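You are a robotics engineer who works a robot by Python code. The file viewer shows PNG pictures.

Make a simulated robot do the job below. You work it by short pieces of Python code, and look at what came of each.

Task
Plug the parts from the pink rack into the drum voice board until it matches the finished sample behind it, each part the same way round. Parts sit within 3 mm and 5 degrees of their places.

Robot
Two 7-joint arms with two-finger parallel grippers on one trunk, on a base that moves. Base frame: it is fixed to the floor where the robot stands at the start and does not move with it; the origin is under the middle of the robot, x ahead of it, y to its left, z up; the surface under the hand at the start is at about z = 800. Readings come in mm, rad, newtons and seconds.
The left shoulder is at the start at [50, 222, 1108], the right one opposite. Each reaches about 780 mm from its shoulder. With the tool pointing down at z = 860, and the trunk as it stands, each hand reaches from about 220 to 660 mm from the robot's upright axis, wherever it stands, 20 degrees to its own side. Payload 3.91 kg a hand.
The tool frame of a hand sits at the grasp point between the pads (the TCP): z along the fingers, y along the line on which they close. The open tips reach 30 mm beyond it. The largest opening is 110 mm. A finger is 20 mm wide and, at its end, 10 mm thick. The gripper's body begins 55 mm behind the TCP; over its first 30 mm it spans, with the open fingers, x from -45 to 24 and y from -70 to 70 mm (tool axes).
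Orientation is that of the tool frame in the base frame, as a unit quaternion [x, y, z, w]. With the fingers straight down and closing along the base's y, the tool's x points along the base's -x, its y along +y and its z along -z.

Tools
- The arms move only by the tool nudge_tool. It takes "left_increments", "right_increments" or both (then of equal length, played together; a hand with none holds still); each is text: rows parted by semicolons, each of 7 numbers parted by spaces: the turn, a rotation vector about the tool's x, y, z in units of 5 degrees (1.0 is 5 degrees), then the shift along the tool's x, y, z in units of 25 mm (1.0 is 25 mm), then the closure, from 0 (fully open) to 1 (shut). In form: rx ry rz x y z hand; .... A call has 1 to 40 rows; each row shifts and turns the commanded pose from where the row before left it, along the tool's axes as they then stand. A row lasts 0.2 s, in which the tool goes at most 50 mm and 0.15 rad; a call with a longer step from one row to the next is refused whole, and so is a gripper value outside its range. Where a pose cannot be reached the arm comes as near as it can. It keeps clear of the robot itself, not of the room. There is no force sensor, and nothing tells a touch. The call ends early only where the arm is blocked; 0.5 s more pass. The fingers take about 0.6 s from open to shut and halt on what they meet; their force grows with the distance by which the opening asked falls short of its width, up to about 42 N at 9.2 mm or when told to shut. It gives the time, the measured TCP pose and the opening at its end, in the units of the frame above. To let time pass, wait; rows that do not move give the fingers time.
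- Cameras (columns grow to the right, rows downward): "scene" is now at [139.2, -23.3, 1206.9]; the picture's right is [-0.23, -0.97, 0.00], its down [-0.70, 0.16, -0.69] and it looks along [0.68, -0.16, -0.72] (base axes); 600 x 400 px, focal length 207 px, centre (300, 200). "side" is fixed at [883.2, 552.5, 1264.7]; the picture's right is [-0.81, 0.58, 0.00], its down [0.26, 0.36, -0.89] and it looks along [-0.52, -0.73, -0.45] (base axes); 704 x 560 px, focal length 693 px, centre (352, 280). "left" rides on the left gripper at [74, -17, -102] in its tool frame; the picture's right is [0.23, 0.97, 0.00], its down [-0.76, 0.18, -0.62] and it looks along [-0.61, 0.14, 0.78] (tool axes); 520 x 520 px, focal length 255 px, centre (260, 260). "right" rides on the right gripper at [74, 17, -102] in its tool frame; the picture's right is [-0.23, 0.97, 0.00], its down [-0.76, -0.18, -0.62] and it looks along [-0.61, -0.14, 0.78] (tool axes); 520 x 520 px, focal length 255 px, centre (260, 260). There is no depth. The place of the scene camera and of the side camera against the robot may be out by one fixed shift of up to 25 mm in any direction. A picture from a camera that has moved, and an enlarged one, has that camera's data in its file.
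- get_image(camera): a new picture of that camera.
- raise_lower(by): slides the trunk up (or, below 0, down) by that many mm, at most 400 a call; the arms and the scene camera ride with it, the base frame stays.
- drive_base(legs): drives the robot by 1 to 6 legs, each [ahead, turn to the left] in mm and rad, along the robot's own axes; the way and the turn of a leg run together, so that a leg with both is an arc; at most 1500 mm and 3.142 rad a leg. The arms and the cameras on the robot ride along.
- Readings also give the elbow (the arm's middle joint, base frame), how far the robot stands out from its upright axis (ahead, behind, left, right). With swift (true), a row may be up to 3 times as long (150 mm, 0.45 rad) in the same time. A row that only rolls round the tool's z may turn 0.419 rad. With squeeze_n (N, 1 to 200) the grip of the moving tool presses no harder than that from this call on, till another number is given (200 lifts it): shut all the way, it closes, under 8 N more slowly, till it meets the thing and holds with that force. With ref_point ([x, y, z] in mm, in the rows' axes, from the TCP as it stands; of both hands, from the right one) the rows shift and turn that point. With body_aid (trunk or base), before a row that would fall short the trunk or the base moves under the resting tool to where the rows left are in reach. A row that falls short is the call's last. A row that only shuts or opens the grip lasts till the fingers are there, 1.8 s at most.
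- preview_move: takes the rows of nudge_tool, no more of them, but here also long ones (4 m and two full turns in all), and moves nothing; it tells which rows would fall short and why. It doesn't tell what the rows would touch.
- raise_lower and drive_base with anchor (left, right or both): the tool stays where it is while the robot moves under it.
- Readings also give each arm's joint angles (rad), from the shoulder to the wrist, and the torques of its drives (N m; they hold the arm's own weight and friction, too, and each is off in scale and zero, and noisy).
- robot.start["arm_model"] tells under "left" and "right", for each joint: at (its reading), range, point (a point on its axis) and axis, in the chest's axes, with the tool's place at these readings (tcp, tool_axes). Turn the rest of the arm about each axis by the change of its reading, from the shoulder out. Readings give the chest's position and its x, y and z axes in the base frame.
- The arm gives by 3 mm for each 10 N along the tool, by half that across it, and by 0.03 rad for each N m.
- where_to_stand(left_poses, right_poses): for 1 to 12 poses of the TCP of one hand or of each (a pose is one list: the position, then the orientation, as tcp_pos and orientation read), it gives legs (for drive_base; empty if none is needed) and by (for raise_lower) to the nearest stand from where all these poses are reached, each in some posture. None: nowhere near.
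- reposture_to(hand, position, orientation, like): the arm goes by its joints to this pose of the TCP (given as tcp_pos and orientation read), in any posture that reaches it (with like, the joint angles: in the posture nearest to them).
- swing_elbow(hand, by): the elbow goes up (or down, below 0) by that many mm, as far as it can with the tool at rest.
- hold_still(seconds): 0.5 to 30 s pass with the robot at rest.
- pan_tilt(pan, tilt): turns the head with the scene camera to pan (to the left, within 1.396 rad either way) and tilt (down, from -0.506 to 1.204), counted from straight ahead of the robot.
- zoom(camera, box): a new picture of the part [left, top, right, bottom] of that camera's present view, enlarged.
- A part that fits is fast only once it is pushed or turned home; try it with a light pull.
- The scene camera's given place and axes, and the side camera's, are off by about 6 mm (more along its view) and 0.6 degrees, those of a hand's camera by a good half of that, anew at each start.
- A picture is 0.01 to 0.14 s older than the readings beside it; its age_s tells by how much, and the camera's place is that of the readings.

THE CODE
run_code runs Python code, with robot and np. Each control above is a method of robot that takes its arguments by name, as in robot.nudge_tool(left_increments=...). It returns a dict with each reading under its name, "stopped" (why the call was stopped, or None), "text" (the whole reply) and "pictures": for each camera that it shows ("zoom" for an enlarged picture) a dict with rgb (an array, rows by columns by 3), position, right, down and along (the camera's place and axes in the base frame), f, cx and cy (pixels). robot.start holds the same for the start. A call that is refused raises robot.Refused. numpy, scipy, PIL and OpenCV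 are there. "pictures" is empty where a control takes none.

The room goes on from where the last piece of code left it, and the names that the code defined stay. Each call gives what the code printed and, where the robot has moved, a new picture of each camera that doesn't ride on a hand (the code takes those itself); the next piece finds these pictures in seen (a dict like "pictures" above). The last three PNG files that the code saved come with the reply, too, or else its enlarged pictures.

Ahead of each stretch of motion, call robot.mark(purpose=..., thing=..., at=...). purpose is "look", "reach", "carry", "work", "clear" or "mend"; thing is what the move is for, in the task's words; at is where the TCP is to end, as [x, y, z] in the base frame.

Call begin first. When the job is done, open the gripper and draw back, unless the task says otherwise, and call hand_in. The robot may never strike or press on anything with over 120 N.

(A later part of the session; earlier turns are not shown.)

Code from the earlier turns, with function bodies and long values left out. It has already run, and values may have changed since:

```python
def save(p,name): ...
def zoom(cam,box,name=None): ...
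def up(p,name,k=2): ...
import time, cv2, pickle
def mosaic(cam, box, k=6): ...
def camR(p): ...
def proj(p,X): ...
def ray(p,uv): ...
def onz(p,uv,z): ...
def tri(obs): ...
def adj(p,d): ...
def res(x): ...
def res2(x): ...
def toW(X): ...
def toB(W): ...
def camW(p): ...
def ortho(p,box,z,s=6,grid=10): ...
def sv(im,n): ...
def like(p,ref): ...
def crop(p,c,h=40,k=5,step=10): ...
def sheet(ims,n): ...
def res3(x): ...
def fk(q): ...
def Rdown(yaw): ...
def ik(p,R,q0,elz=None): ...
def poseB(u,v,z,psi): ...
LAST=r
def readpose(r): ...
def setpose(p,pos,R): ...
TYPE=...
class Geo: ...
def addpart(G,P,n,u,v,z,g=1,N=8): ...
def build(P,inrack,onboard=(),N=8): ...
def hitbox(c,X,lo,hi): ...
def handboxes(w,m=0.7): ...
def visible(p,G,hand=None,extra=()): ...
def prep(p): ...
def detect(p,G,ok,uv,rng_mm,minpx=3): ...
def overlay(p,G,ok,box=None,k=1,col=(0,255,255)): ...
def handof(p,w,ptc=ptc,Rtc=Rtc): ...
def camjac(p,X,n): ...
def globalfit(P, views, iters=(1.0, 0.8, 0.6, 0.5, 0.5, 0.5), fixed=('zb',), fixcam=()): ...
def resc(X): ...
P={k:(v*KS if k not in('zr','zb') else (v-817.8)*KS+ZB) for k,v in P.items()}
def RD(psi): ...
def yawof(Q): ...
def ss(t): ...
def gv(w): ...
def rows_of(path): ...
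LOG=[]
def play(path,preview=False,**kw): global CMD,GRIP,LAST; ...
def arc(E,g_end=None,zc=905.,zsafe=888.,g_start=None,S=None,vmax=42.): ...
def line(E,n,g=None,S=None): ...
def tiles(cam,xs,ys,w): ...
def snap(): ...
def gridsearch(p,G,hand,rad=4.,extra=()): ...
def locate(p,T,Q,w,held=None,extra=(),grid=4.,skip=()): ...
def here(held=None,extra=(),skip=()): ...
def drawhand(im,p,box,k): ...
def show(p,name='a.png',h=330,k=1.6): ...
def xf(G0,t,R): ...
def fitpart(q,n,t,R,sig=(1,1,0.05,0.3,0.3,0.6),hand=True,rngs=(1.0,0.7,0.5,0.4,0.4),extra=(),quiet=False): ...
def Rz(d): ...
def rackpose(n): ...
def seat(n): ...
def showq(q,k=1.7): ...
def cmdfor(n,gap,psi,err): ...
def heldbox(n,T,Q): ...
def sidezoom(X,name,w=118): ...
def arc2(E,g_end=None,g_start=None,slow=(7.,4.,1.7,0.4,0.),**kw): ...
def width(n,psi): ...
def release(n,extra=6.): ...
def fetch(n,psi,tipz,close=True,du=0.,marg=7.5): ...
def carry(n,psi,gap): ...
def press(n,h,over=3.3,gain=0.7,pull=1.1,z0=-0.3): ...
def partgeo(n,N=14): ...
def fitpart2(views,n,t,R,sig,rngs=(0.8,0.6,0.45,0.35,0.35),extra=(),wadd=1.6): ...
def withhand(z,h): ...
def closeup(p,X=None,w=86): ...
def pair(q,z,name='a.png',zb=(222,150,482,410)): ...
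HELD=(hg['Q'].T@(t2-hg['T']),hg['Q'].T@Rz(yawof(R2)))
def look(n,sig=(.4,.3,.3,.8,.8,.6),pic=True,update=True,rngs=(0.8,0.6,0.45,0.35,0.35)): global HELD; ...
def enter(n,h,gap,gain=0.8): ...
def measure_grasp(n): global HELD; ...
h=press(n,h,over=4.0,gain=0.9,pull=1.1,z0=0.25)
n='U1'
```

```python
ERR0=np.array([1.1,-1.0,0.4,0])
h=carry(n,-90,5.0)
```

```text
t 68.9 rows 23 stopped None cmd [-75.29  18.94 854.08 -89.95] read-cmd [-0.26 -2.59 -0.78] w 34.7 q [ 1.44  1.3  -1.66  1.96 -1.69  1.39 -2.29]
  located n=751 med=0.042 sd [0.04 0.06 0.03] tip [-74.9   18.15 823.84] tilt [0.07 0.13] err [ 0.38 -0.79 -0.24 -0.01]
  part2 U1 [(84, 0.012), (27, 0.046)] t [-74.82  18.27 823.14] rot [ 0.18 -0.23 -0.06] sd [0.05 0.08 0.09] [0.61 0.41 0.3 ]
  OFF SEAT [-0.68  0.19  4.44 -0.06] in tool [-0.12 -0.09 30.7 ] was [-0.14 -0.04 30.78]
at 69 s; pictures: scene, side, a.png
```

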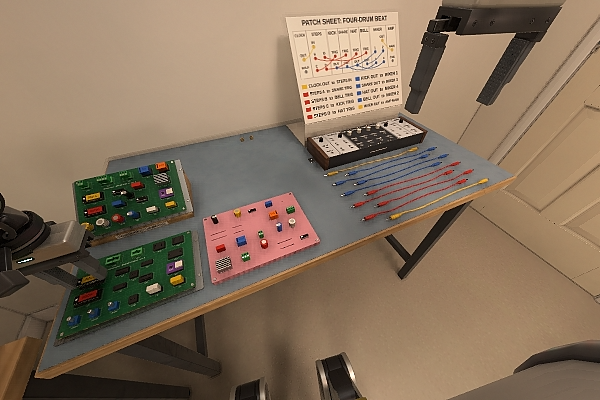

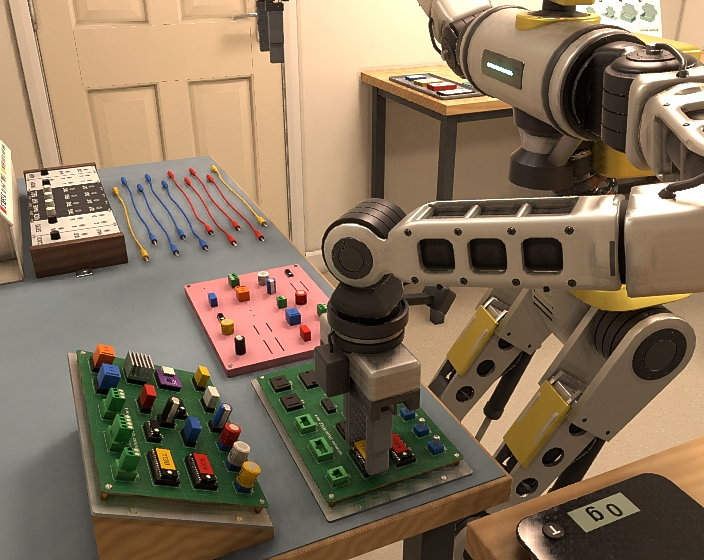

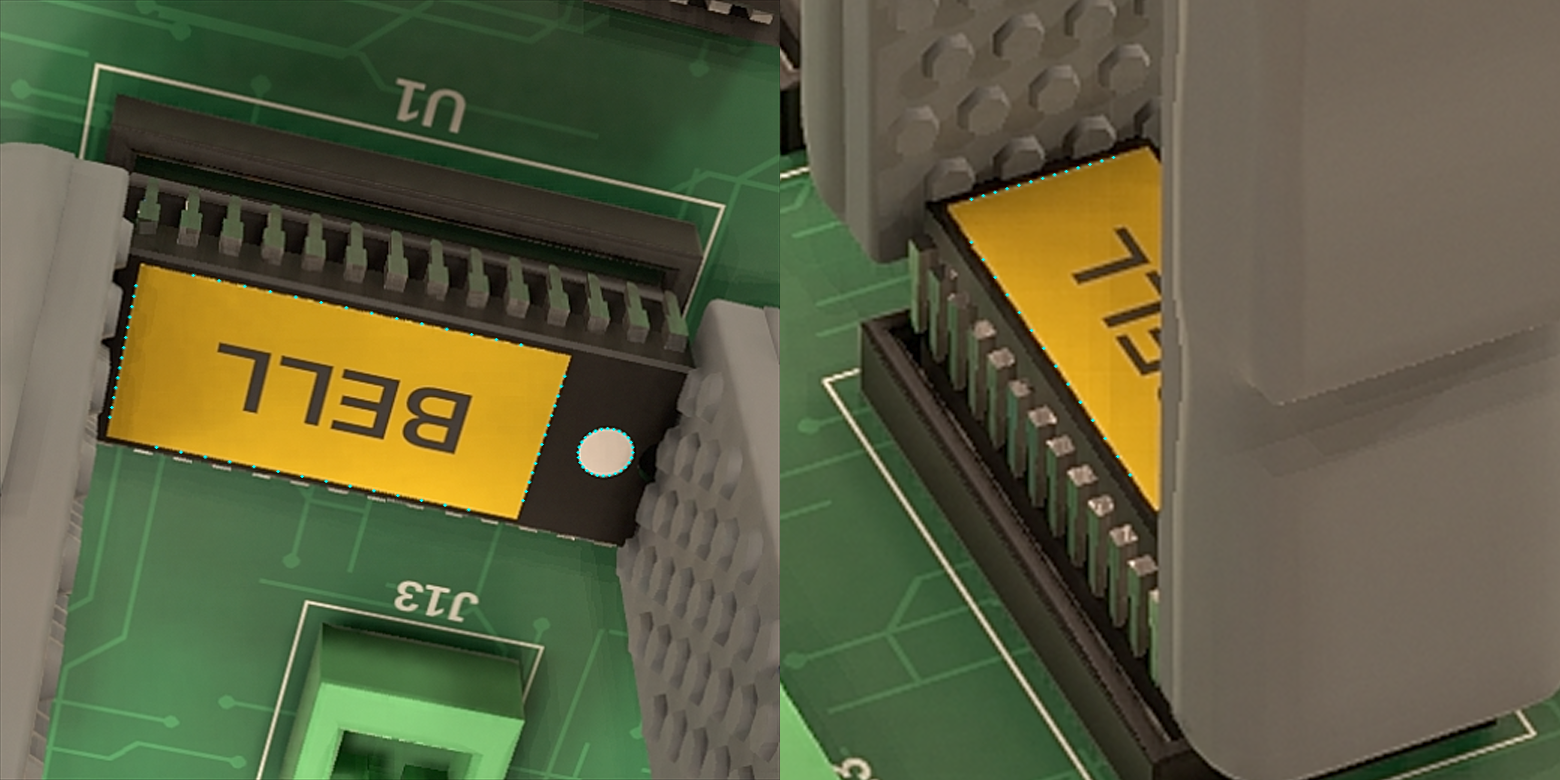

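```python
h=enter(n,h,2.0,gain=0.85)
if h['off'][2]<2.9 and np.abs(h['off'][:2]).max()<0.65:
    h=press(n,h,over=4.0,gain=0.7,pull=1.2,z0=0.2)
```

```text
t 69.8 rows 3 stopped None cmd [-74.71  18.78 851.64 -89.9 ] read-cmd [ 0.77 -0.85 -0.74] w 34.7 q [ 1.44  1.29 -1.66  1.96 -1.69  1.38 -2.29]
  located n=747 med=0.043 sd [0.04 0.06 0.03] tip [-74.3  18.6 822.2] tilt [0.08 0.08] err [ 0.41 -0.18  0.56 -0.05]
  part2 U1 [(84, 0.012), (27, 0.059)] t [-74.19  18.7  821.54] rot [ 0.08 -0.48 -0.12] sd [0.05 0.08 0.09] [0.61 0.42 0.3 ]
  OFF SEAT [-0.05  0.62  2.84 -0.12] in tool [-0.1  -0.11 30.66] was [-0.12 -0.09 30.7 ]
t 71.8 rows 9 stopped None cmd [-74.67  18.34 850.2  -89.82] read-cmd [ 0.56 -1.99 -1.6 ] w 34.7 q [ 1.43  1.29 -1.66  1.96 -1.7   1.38 -2.29]
  located n=758 med=0.044 sd [0.03 0.06 0.03] tip [-74.2   18.04 819.54] tilt [0.08 0.13] err [ 0.48 -0.3  -0.67 -0.11]
  part2 U1 [(84, 0.01), (27, 0.022)] t [-74.11  18.15 818.85] rot [ 0.04 -0.33 -0.08] sd [0.05 0.08 0.09] [0.61 0.41 0.3 ]
  OFF SEAT [ 0.04  0.07  0.14 -0.08] in tool [-0.1  -0.09 30.69] was [-0.1  -0.11 30.66]
at 72 s; pictures: scene, side, a.png
```

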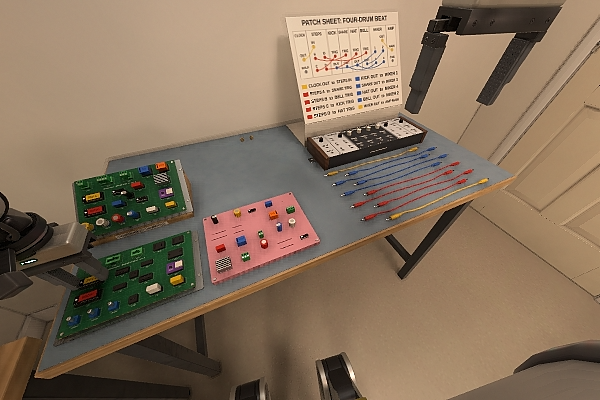

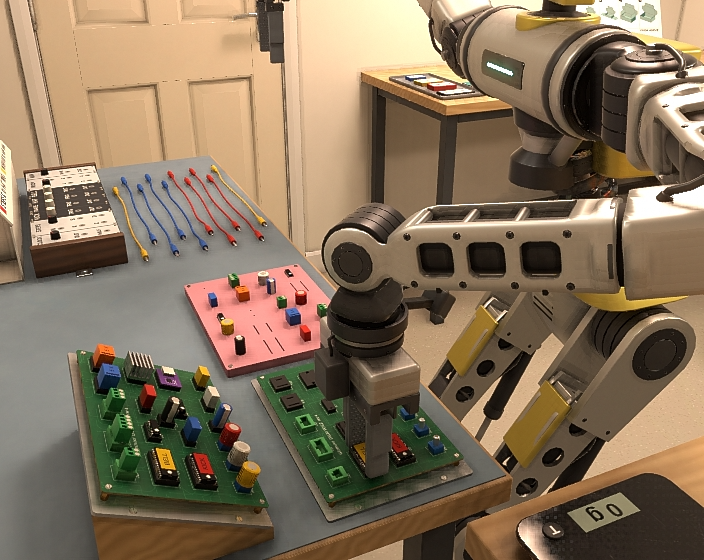

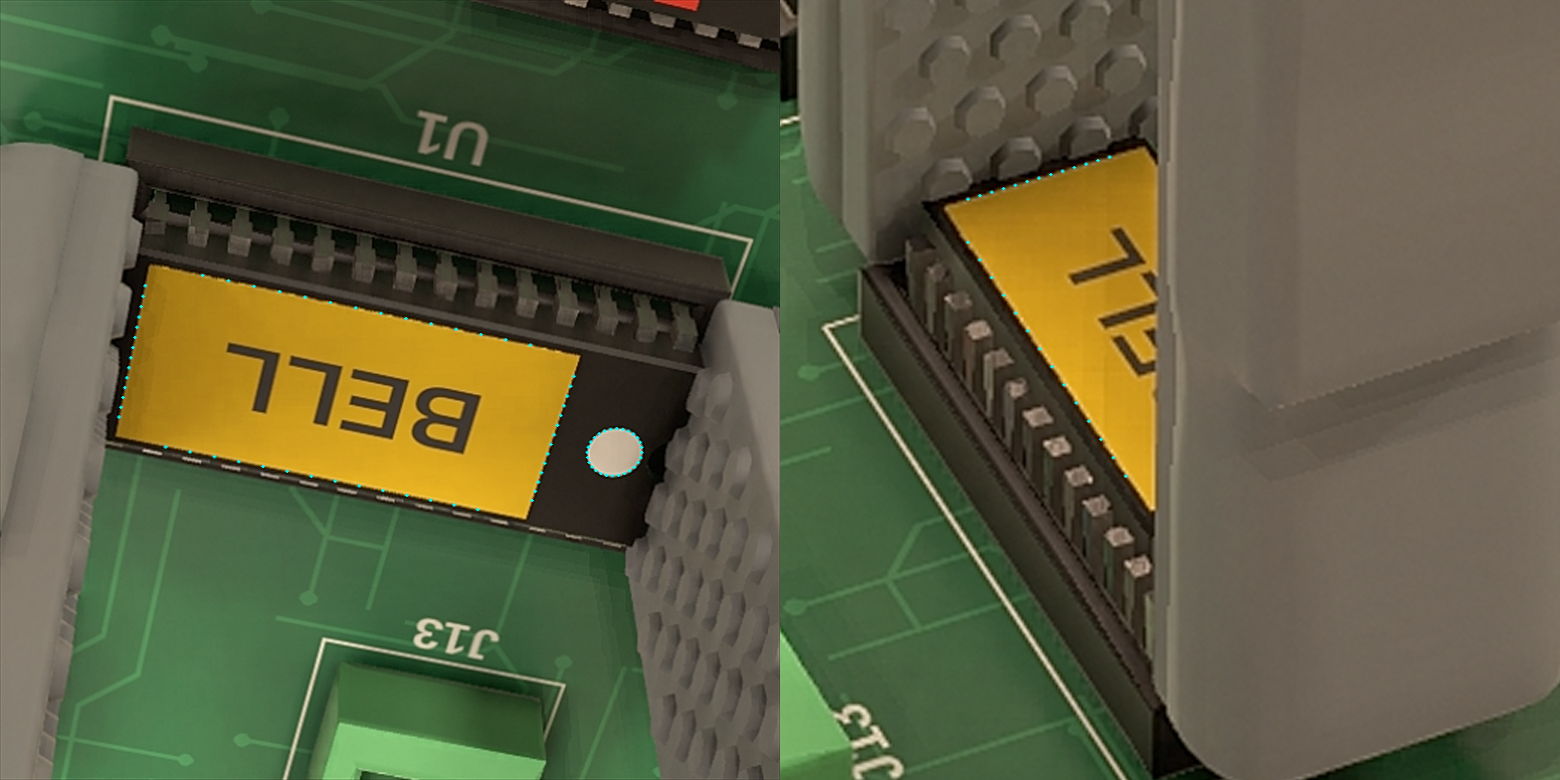

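```python
_pg1=partgeo
def partgeo(n,N=14):
    t=TYPE[n]; o='p.'+n
    if t!='dipS': return _pg1(n,N)
    G=Geo(); addpart(G,P,n,0,0,0,1,N); a,b,hh=P['dipS.a'],P['dipS.b'],P['dipS.h']
    for g in(-1,1):
        nn=(0,g,0.0)
        for i in range(8):
            u=(i-3.5)*2.54
            for e in(-1,1): G.seg((u+e*.62,g*3.35,2.5),(u+e*.62,g*4.1,2.5),2,nn,nn,o,trim=.3)
            G.seg((u-.5,g*3.27,2.5),(u+.5,g*3.27,2.5),2,nn,nn,o,trim=.25)
        G.seg((-a,g*b,hh),(a,g*b,hh),N,(0,-g,0),(0,-g,0),o)
    return G.done()
release('U1')
n='U4'; ERR0=np.array([0.45,-0.55,-0.1,0])
hg=fetch(n,-90,1.1,marg=7)
```

```text
t 72.4 rows 1 stopped None cmd [-74.67  18.34 850.2  -89.82] read-cmd [ 0.46 -2.01 -1.6 ] w 41.5 q [ 1.43  1.29 -1.66  1.96 -1.7   1.38 -2.29]
t 77.5 rows 24 stopped None cmd [345.28 -52.3  843.62 -90.  ] read-cmd [ 0.11 -0.35 -1.72] w 18.8 q [ 1.43 -0.01 -1.68  1.47 -1.7   1.45 -1.47]
  located n=385 med=0.107 sd [0.07 0.1  0.06] tip [345.39 -51.78 813.68] tilt [-0.09  0.09] err [0.11 0.53 0.06 0.03]
  part2 U4 [(83, 0.076)] t [345.36 -52.85 812.43] rot [-0.06  0.08  0.03] sd [0.07 0.12 0.15] [0.78 0.73 0.5 ]
  moved in rack [-0.36  0.01  0.01]
  in tool [ 1.07  0.02 31.25]
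at 78 s; pictures: scene, side, b.png
```

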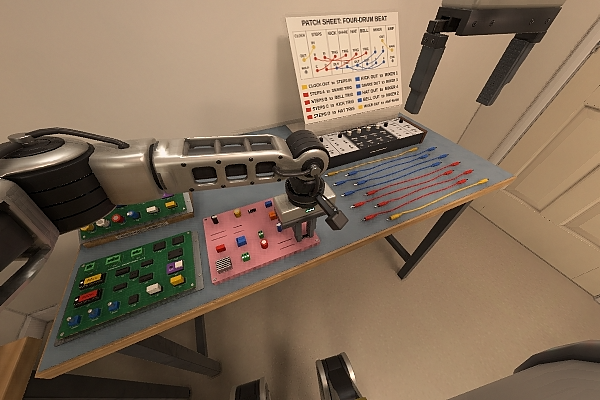

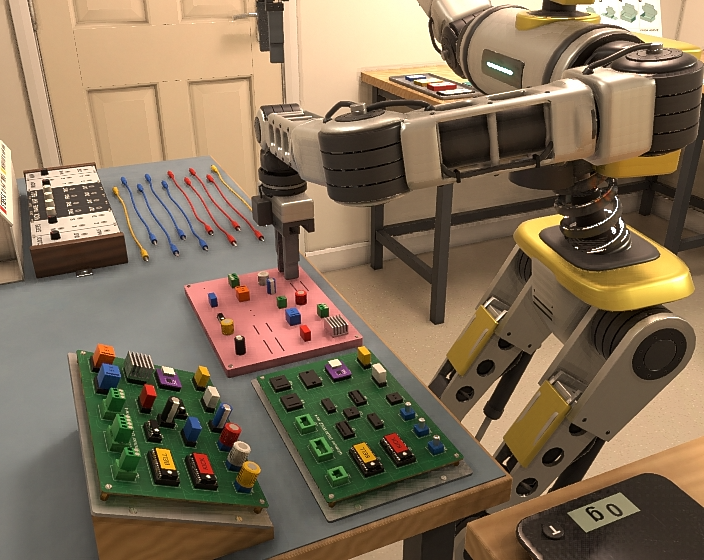

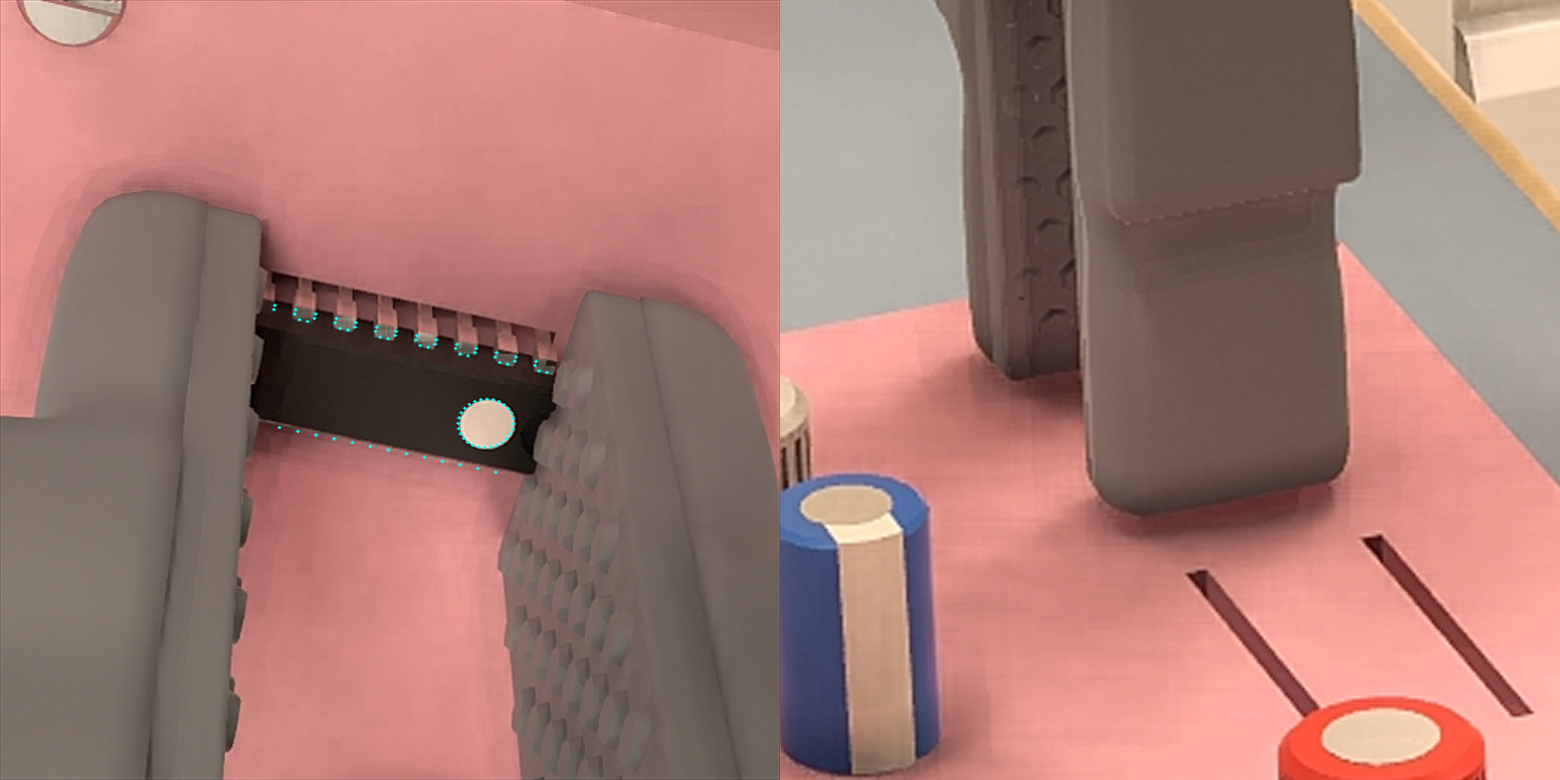

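```python
h2=locate(hg,hg['T']+[0.3,-0.8,-0.3],hg['Q'],hg['w'],held=n,grid=0)
h3=locate(hg,hg['T']+[0,0,0.6],hg['Q'],hg['w'],held=n,grid=0)
sv(overlay(hg,hg['G'],hg['ok'],(900,600,2500,1560),0.95),'a.png')
```

```text
located n=385 med=0.107 sd [0.07 0.1  0.06] tip [345.39 -51.78 813.68] tilt [-0.1   0.09] err [0.11 0.53 0.06 0.03]
  located n=385 med=0.107 sd [0.07 0.1  0.06] tip [345.39 -51.78 813.68] tilt [-0.1   0.09] err [0.11 0.52 0.06 0.03]
at 78 s; pictures: a.png
```

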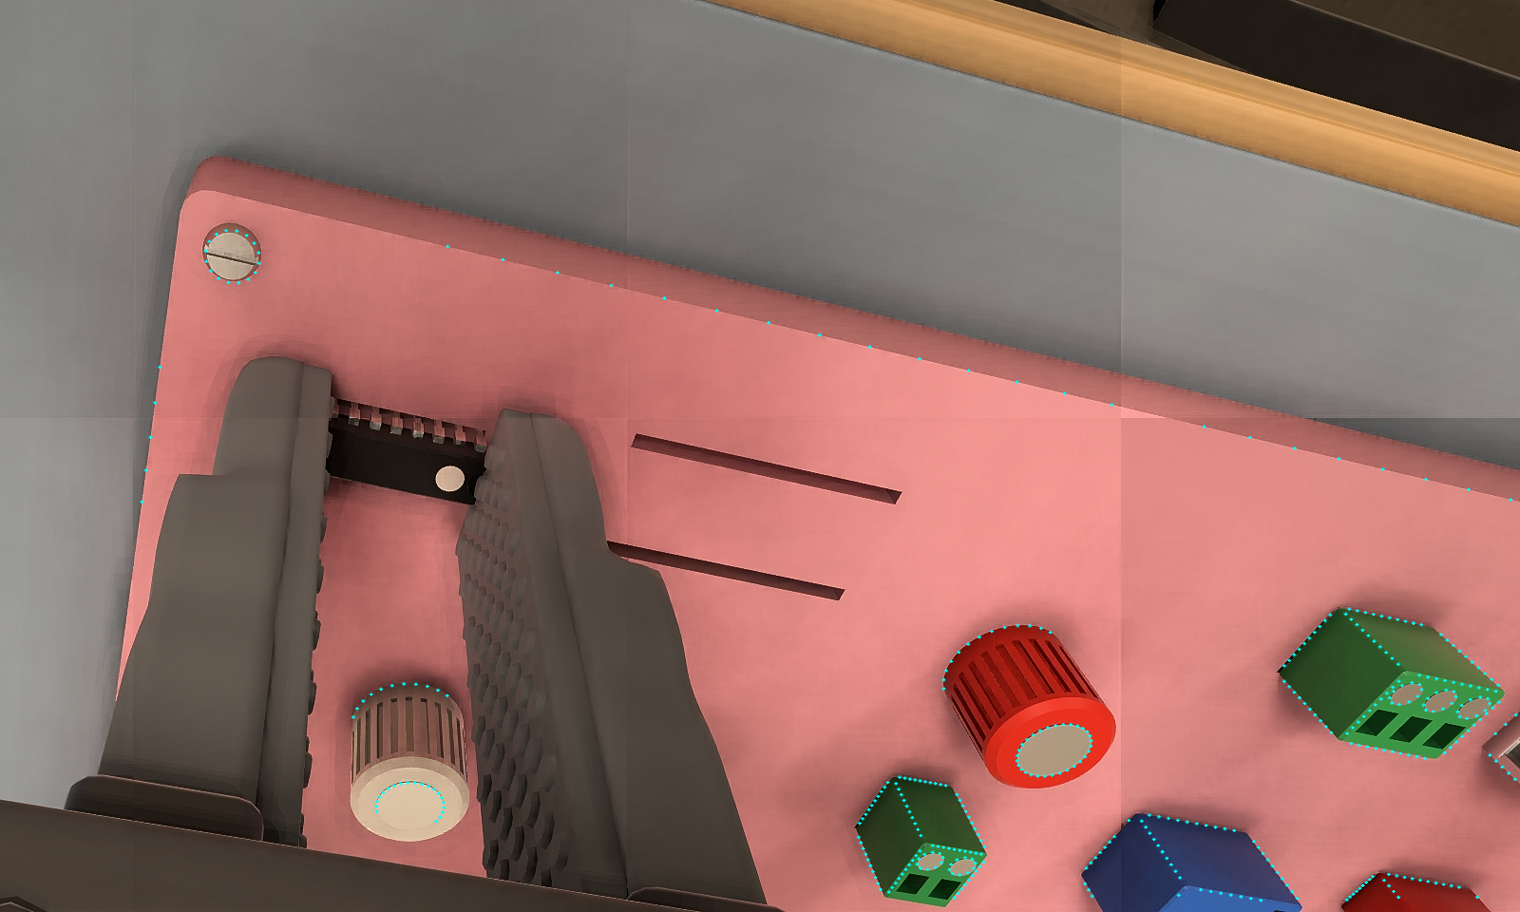

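```python
ERR0=np.array([0.5,-0.4,0.1,0])
h=carry(n,-90,5.0)
```

```text
t 81.8 rows 21 stopped None cmd [ 19.32 -14.44 854.87 -90.01] read-cmd [ 0.7  -1.34 -1.17] w 18.8 q [ 1.41  1.09 -1.64  2.11 -1.74  1.43 -1.93]
  located n=670 med=0.036 sd [0.03 0.04 0.01] tip [ 19.77 -15.4  824.5 ] tilt [0.05 0.1 ] err [ 0.45 -0.96 -0.37  0.02]
  part2 U4 [(83, 0.064), (3, 0.297)] t [ 19.76 -16.47 823.31] rot [0.07 0.05 0.15] sd [0.08 0.15 0.24] [0.78 0.71 0.49]
  OFF SEAT [-0.04 -0.56  4.6   0.15] in tool [ 1.07  0.01 31.19] was [ 1.07  0.02 31.25]
at 82 s; pictures: scene, side, a.png
```

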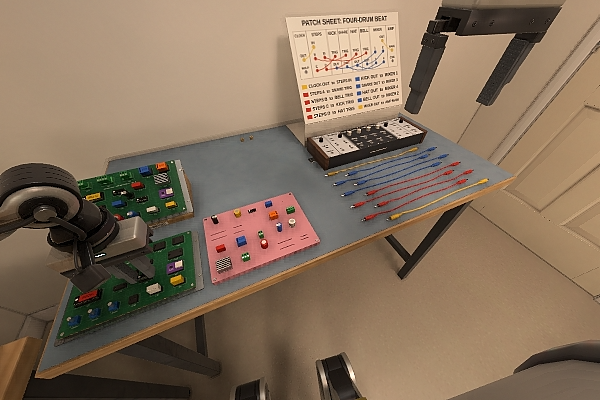

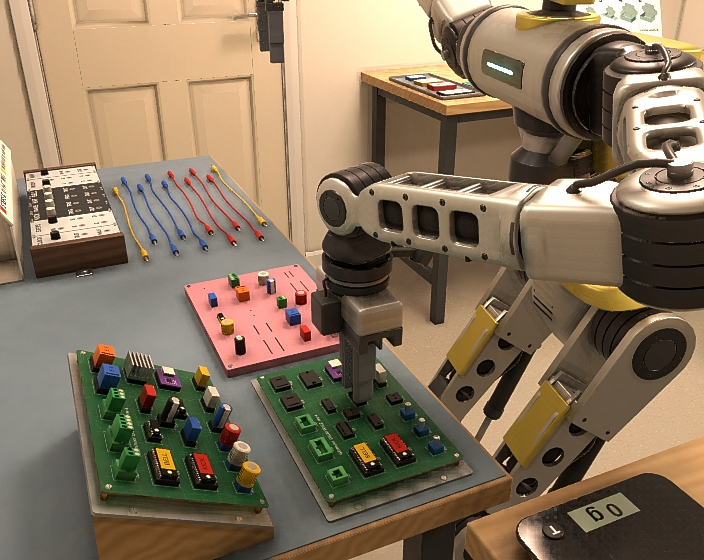

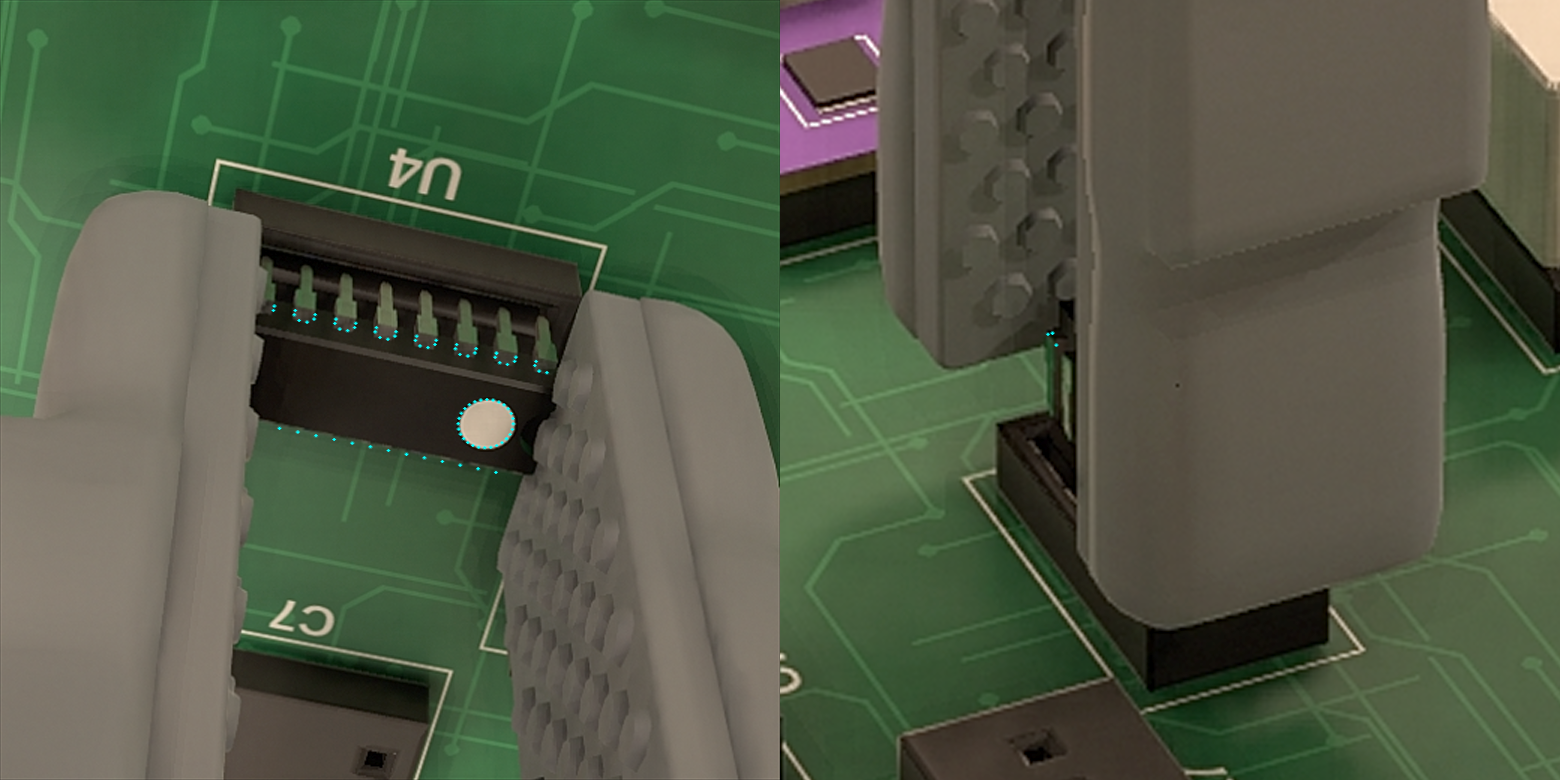

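```python
def insert(n,h,pin=3.5,over=4.0,z0=0.15,direct=0.35,pull=1.2):
    if np.abs(h['off'][:2]).max()>direct:
        h=enter(n,h,pin-1.5,gain=0.8)
        if not(h['off'][2]<pin-0.55 and np.abs(h['off'][:2]).max()<0.7): print('NOT ENTERED'); return h
    return press(n,h,over=over,gain=0.7,pull=pull,z0=z0)
h=insert(n,h)
```

```text
t 82.7 rows 3 stopped None cmd [ 19.35 -14.   852.28 -90.13] read-cmd [ 1.32 -1.03 -1.88] w 18.8 q [ 1.41  1.09 -1.64  2.11 -1.75  1.43 -1.93]
  located n=657 med=0.036 sd [0.03 0.05 0.02] tip [ 20.13 -14.5  822.2 ] tilt [0.09 0.09] err [ 0.77 -0.5  -0.07  0.15]
  part2 U4 [(82, 0.066), (2, 0.218)] t [ 20.08 -15.56 820.97] rot [0.03 0.25 0.19] sd [0.08 0.15 0.23] [0.77 0.72 0.5 ]
  OFF SEAT [0.28 0.35 2.25 0.19] in tool [ 1.07  0.05 31.23] was [ 1.07  0.01 31.19]
t 84.7 rows 9 stopped None cmd [ 19.16 -14.24 851.37 -90.26] read-cmd [ 0.07 -1.2  -2.07] w 18.8 q [ 1.4   1.09 -1.64  2.11 -1.75  1.42 -1.94]
  located n=645 med=0.036 sd [0.03 0.05 0.02] tip [ 19.77 -14.72 820.01] tilt [-0.01 -0.06] err [ 0.61 -0.48 -1.37  0.25]
  part2 U4 [(85, 0.042), (3, 0.088)] t [ 19.76 -15.82 818.96] rot [0.07 0.01 0.22] sd [0.07 0.13 0.19] [0.76 0.68 0.47]
  OFF SEAT [-0.04  0.09  0.24  0.22] in tool [ 1.1   0.   31.05] was [ 1.07  0.05 31.23]
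at 85 s; pictures: scene, side, a.png
```

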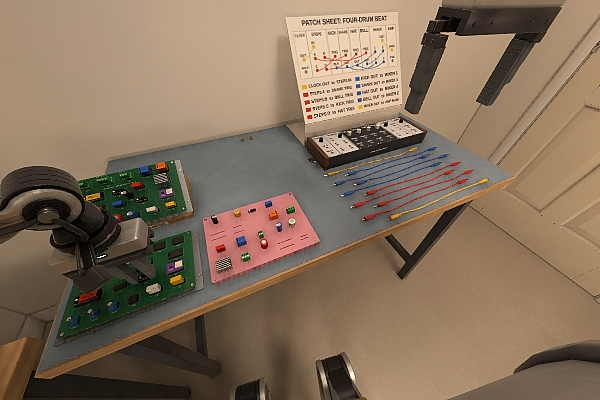

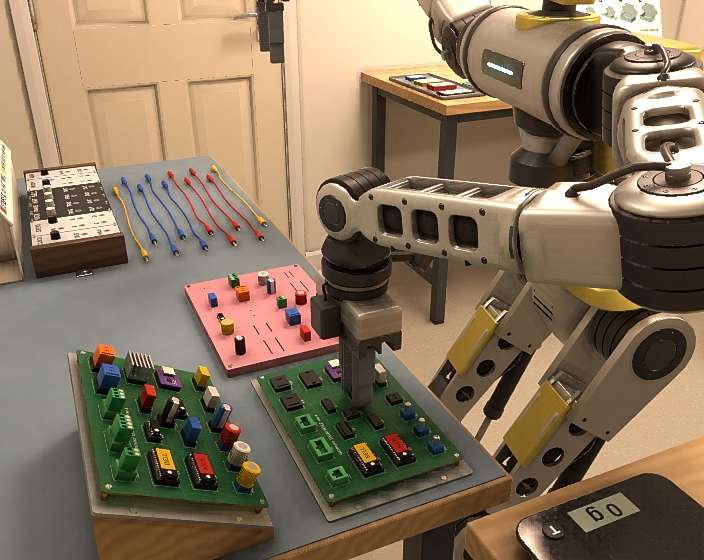

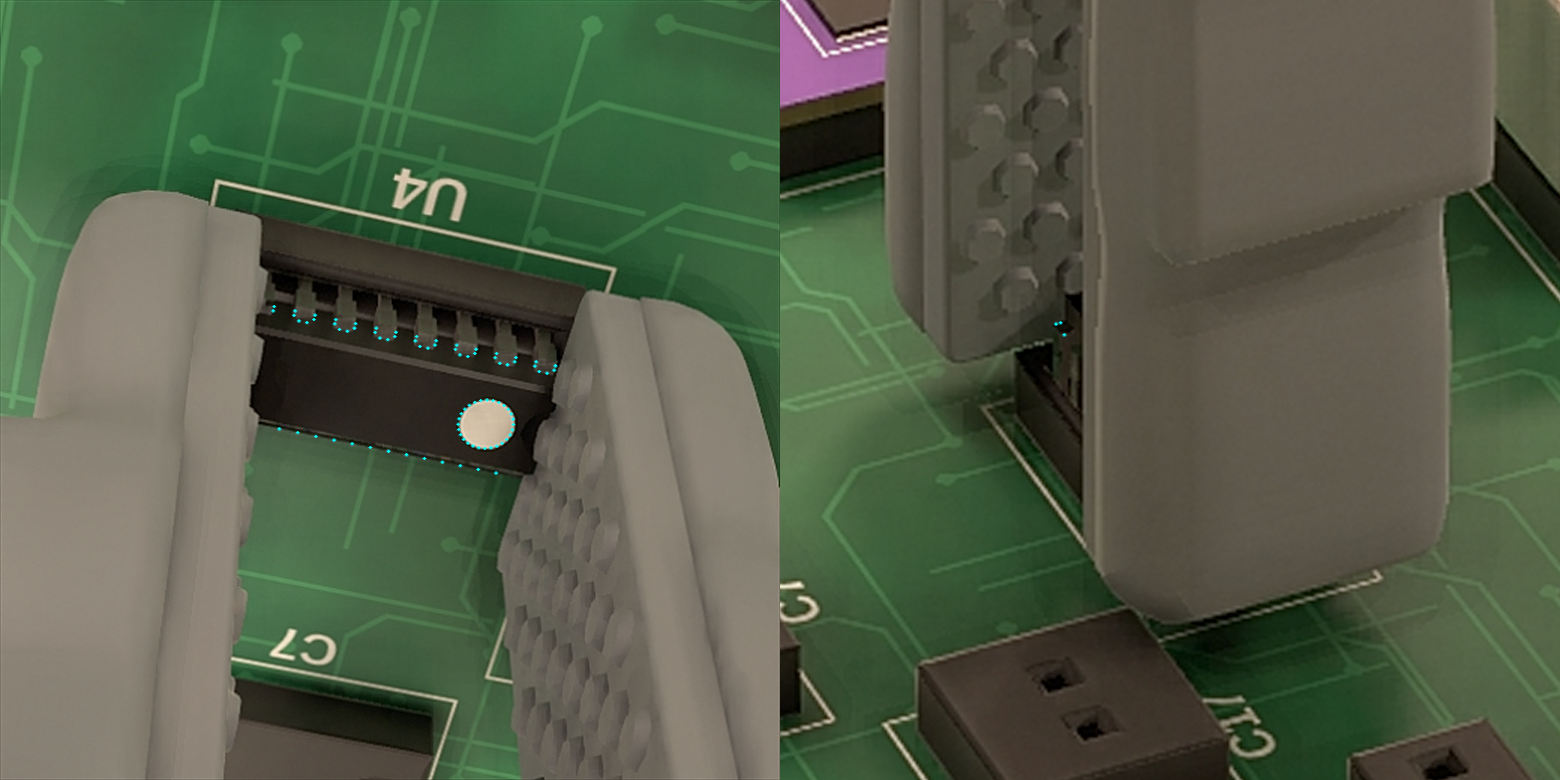

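```python
release('U4')
n='U3'; ERR0=np.array([0.35,-0.3,-0.1,0])
hg=fetch(n,-90,1.1,marg=6.5)
assert abs(LAST['left_width']-18.9)<1 and HELD[0][2]<32.2
ERR0=np.array([0.55,-0.6,-0.1,0])
h=carry(n,-90,5.0)
```

```text
t 85.3 rows 1 stopped None cmd [ 19.16 -14.24 851.37 -90.26] read-cmd [-0.63 -0.32 -0.47] w 25.8 q [ 1.4   1.1  -1.64  2.11 -1.75  1.42 -1.94]
t 89.2 rows 18 stopped None cmd [255.36  73.48 843.62 -90.  ] read-cmd [-0.65 -0.54 -2.02] w 18.5 q [ 1.43  0.23 -1.62  1.3  -1.68  1.45 -1.89]
  located n=542 med=0.092 sd [0.04 0.05 0.03] tip [255.4   73.59 813.57] tilt [-0.06 -0.07] err [ 0.05  0.11 -0.05  0.05]
  part2 U3 [(82, 0.077)] t [255.38  73.19 812.43] rot [-0.04  0.01  0.1 ] sd [0.07 0.12 0.15] [0.78 0.72 0.5 ]
  moved in rack [-0.32  0.01  0.01]
  in tool [ 0.4   0.02 31.14]
t 93.4 rows 20 stopped None cmd [-24.72  19.07 854.96 -90.05] read-cmd [-0.3  -1.89 -0.66] w 18.5 q [ 1.38  1.17 -1.59  1.98 -1.72  1.42 -2.14]
  located n=808 med=0.037 sd [0.04 0.05 0.02] tip [-24.82  18.15 824.46] tilt [ 0.02 -0.05] err [-0.1  -0.92 -0.5   0.07]
  part2 U3 [(82, 0.058)] t [-24.88  17.73 823.35] rot [0.01 0.13 0.11] sd [0.08 0.16 0.26] [0.78 0.73 0.5 ]
  OFF SEAT [-0.69 -0.34  4.63  0.11] in tool [ 0.41  0.06 31.11] was [ 0.4   0.02 31.14]
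at 93 s; pictures: scene, side, b.png, a.png
```

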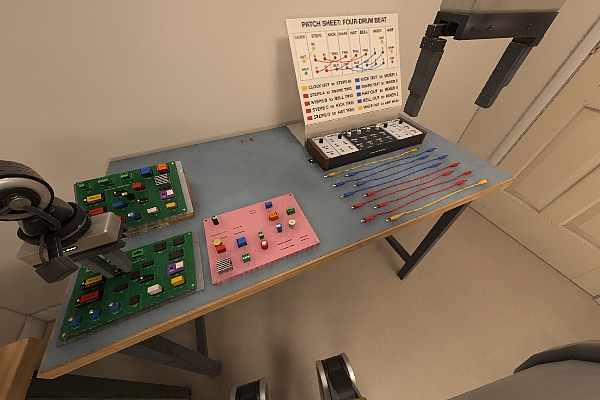

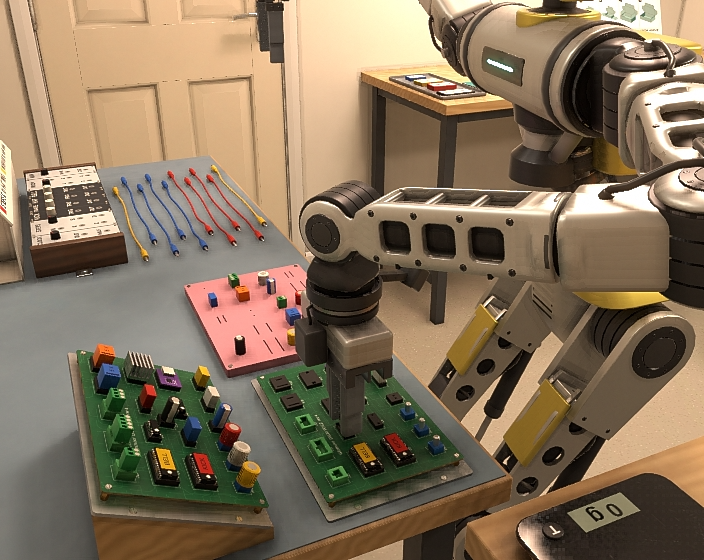

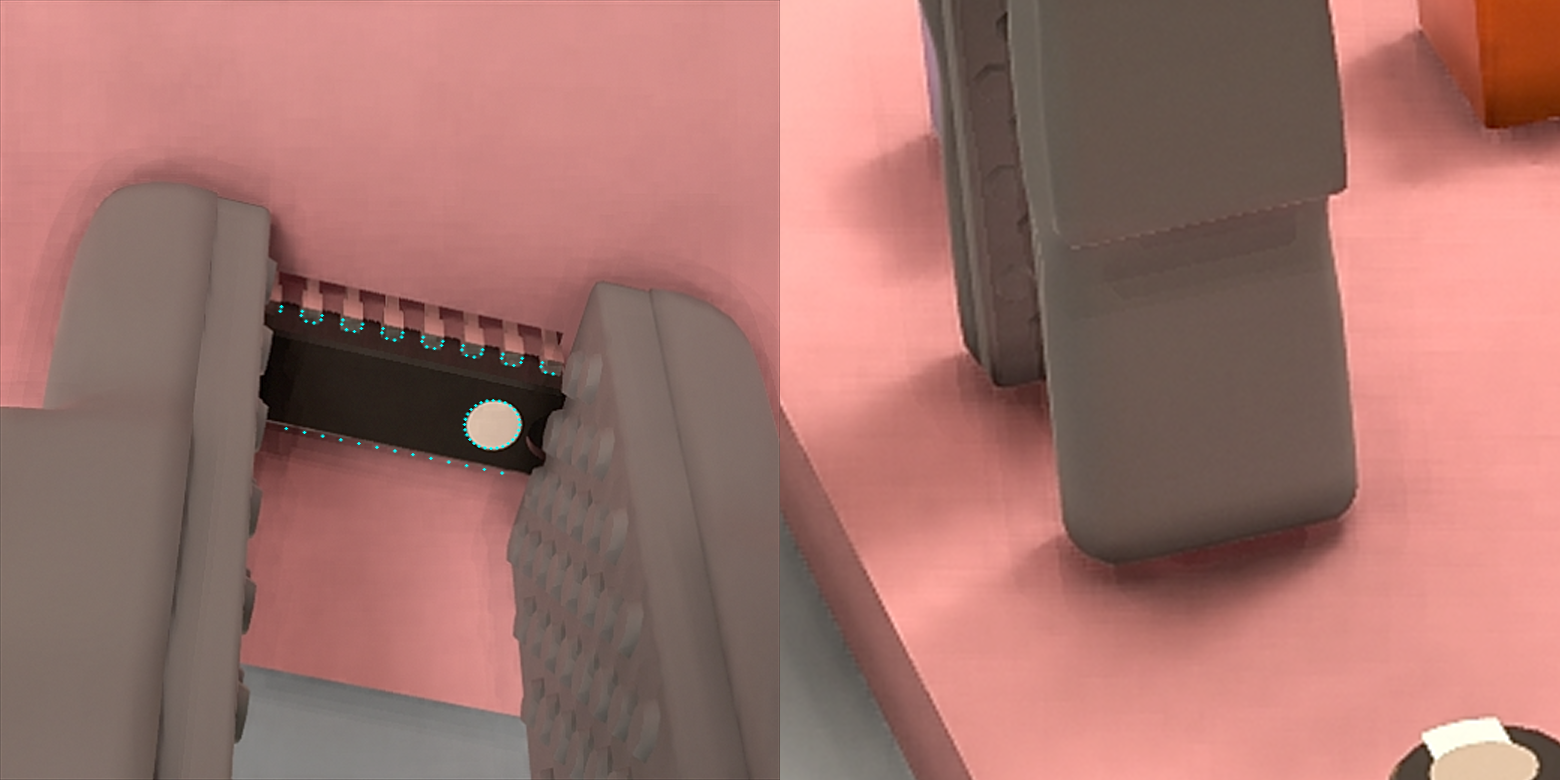

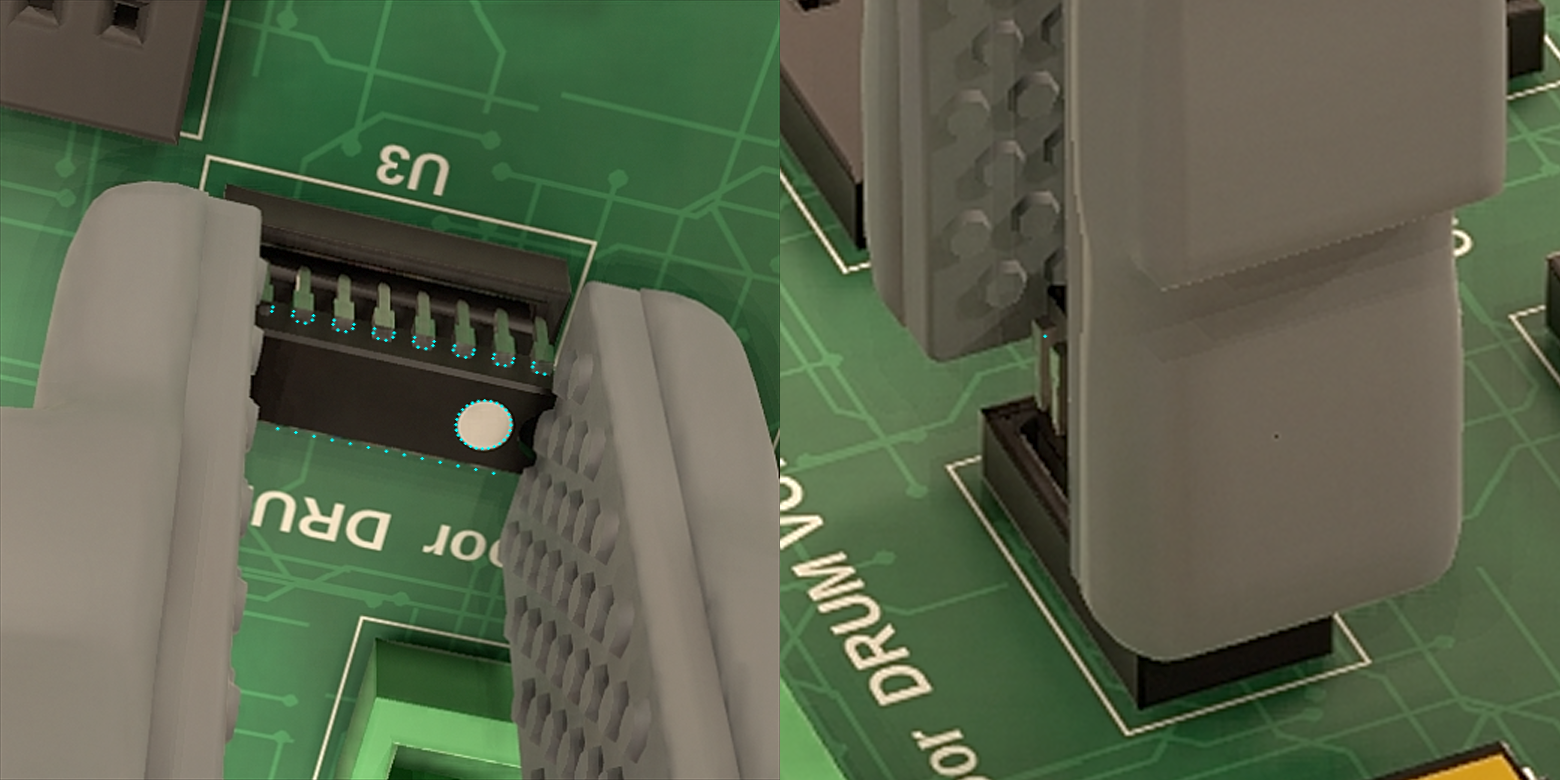

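```python
a=zoom('scene',[195,205,285,265]); up(a,'a.png')
b=zoom('side',[215,280,345,383]); save(b,'b.png')
sv(cv2.resize(hg['rgb'],None,fx=.6,fy=.6,interpolation=cv2.INTER_AREA),'c.png')
print(LOG[-2][1]['text'])
```

```text
time: 89.2
left_tcp_pos: [544.1, -175.0, 841.6]
left_orientation: [0.104, 0.995, -0.001, -0.001]
left_width: 18.5
left_joint angles: [1.431, 0.229, -1.621, 1.299, -1.677, 1.454, -1.887]
left_joint torques: [15.62, -0.57, 6.1, -0.16, 0.05, 0.03, 0.03]
left_elbow: [489.6, 107.3, 1067.8]
right_tcp_pos: [308.2, -419.2, 1124.0]
right_orientation: [0.193, 0.981, 0.0, -0.001]
right_width: 109.9
right_joint angles: [-0.319, 2.244, 0.672, 1.862, -0.888, 1.607, -2.501]
right_joint torques: [6.8, 5.41, 3.83, -4.4, 0.03, 0.02, 0.03]
right_elbow: [25.2, -476.4, 1291.0]
left joints allow a turn about the tool's z of: [1.047, -4.887]
trunk travel left (down, up): [-355.0, 128.0]
robot x, y, heading: [73.8, -15.4, -0.39]
stands out: [541.0, 293.0, 332.0, 522.0]
chest position: [77.5, -15.7, 1109.8]
chest axes: [[0.9265, -0.3763, 0.0], [0.3763, 0.9265, 0.0], [0.0, 0.0, 1.0]]
head pan, tilt: [-0.23, 0.803]
at 93 s; pictures: a.png, b.png, c.png
```

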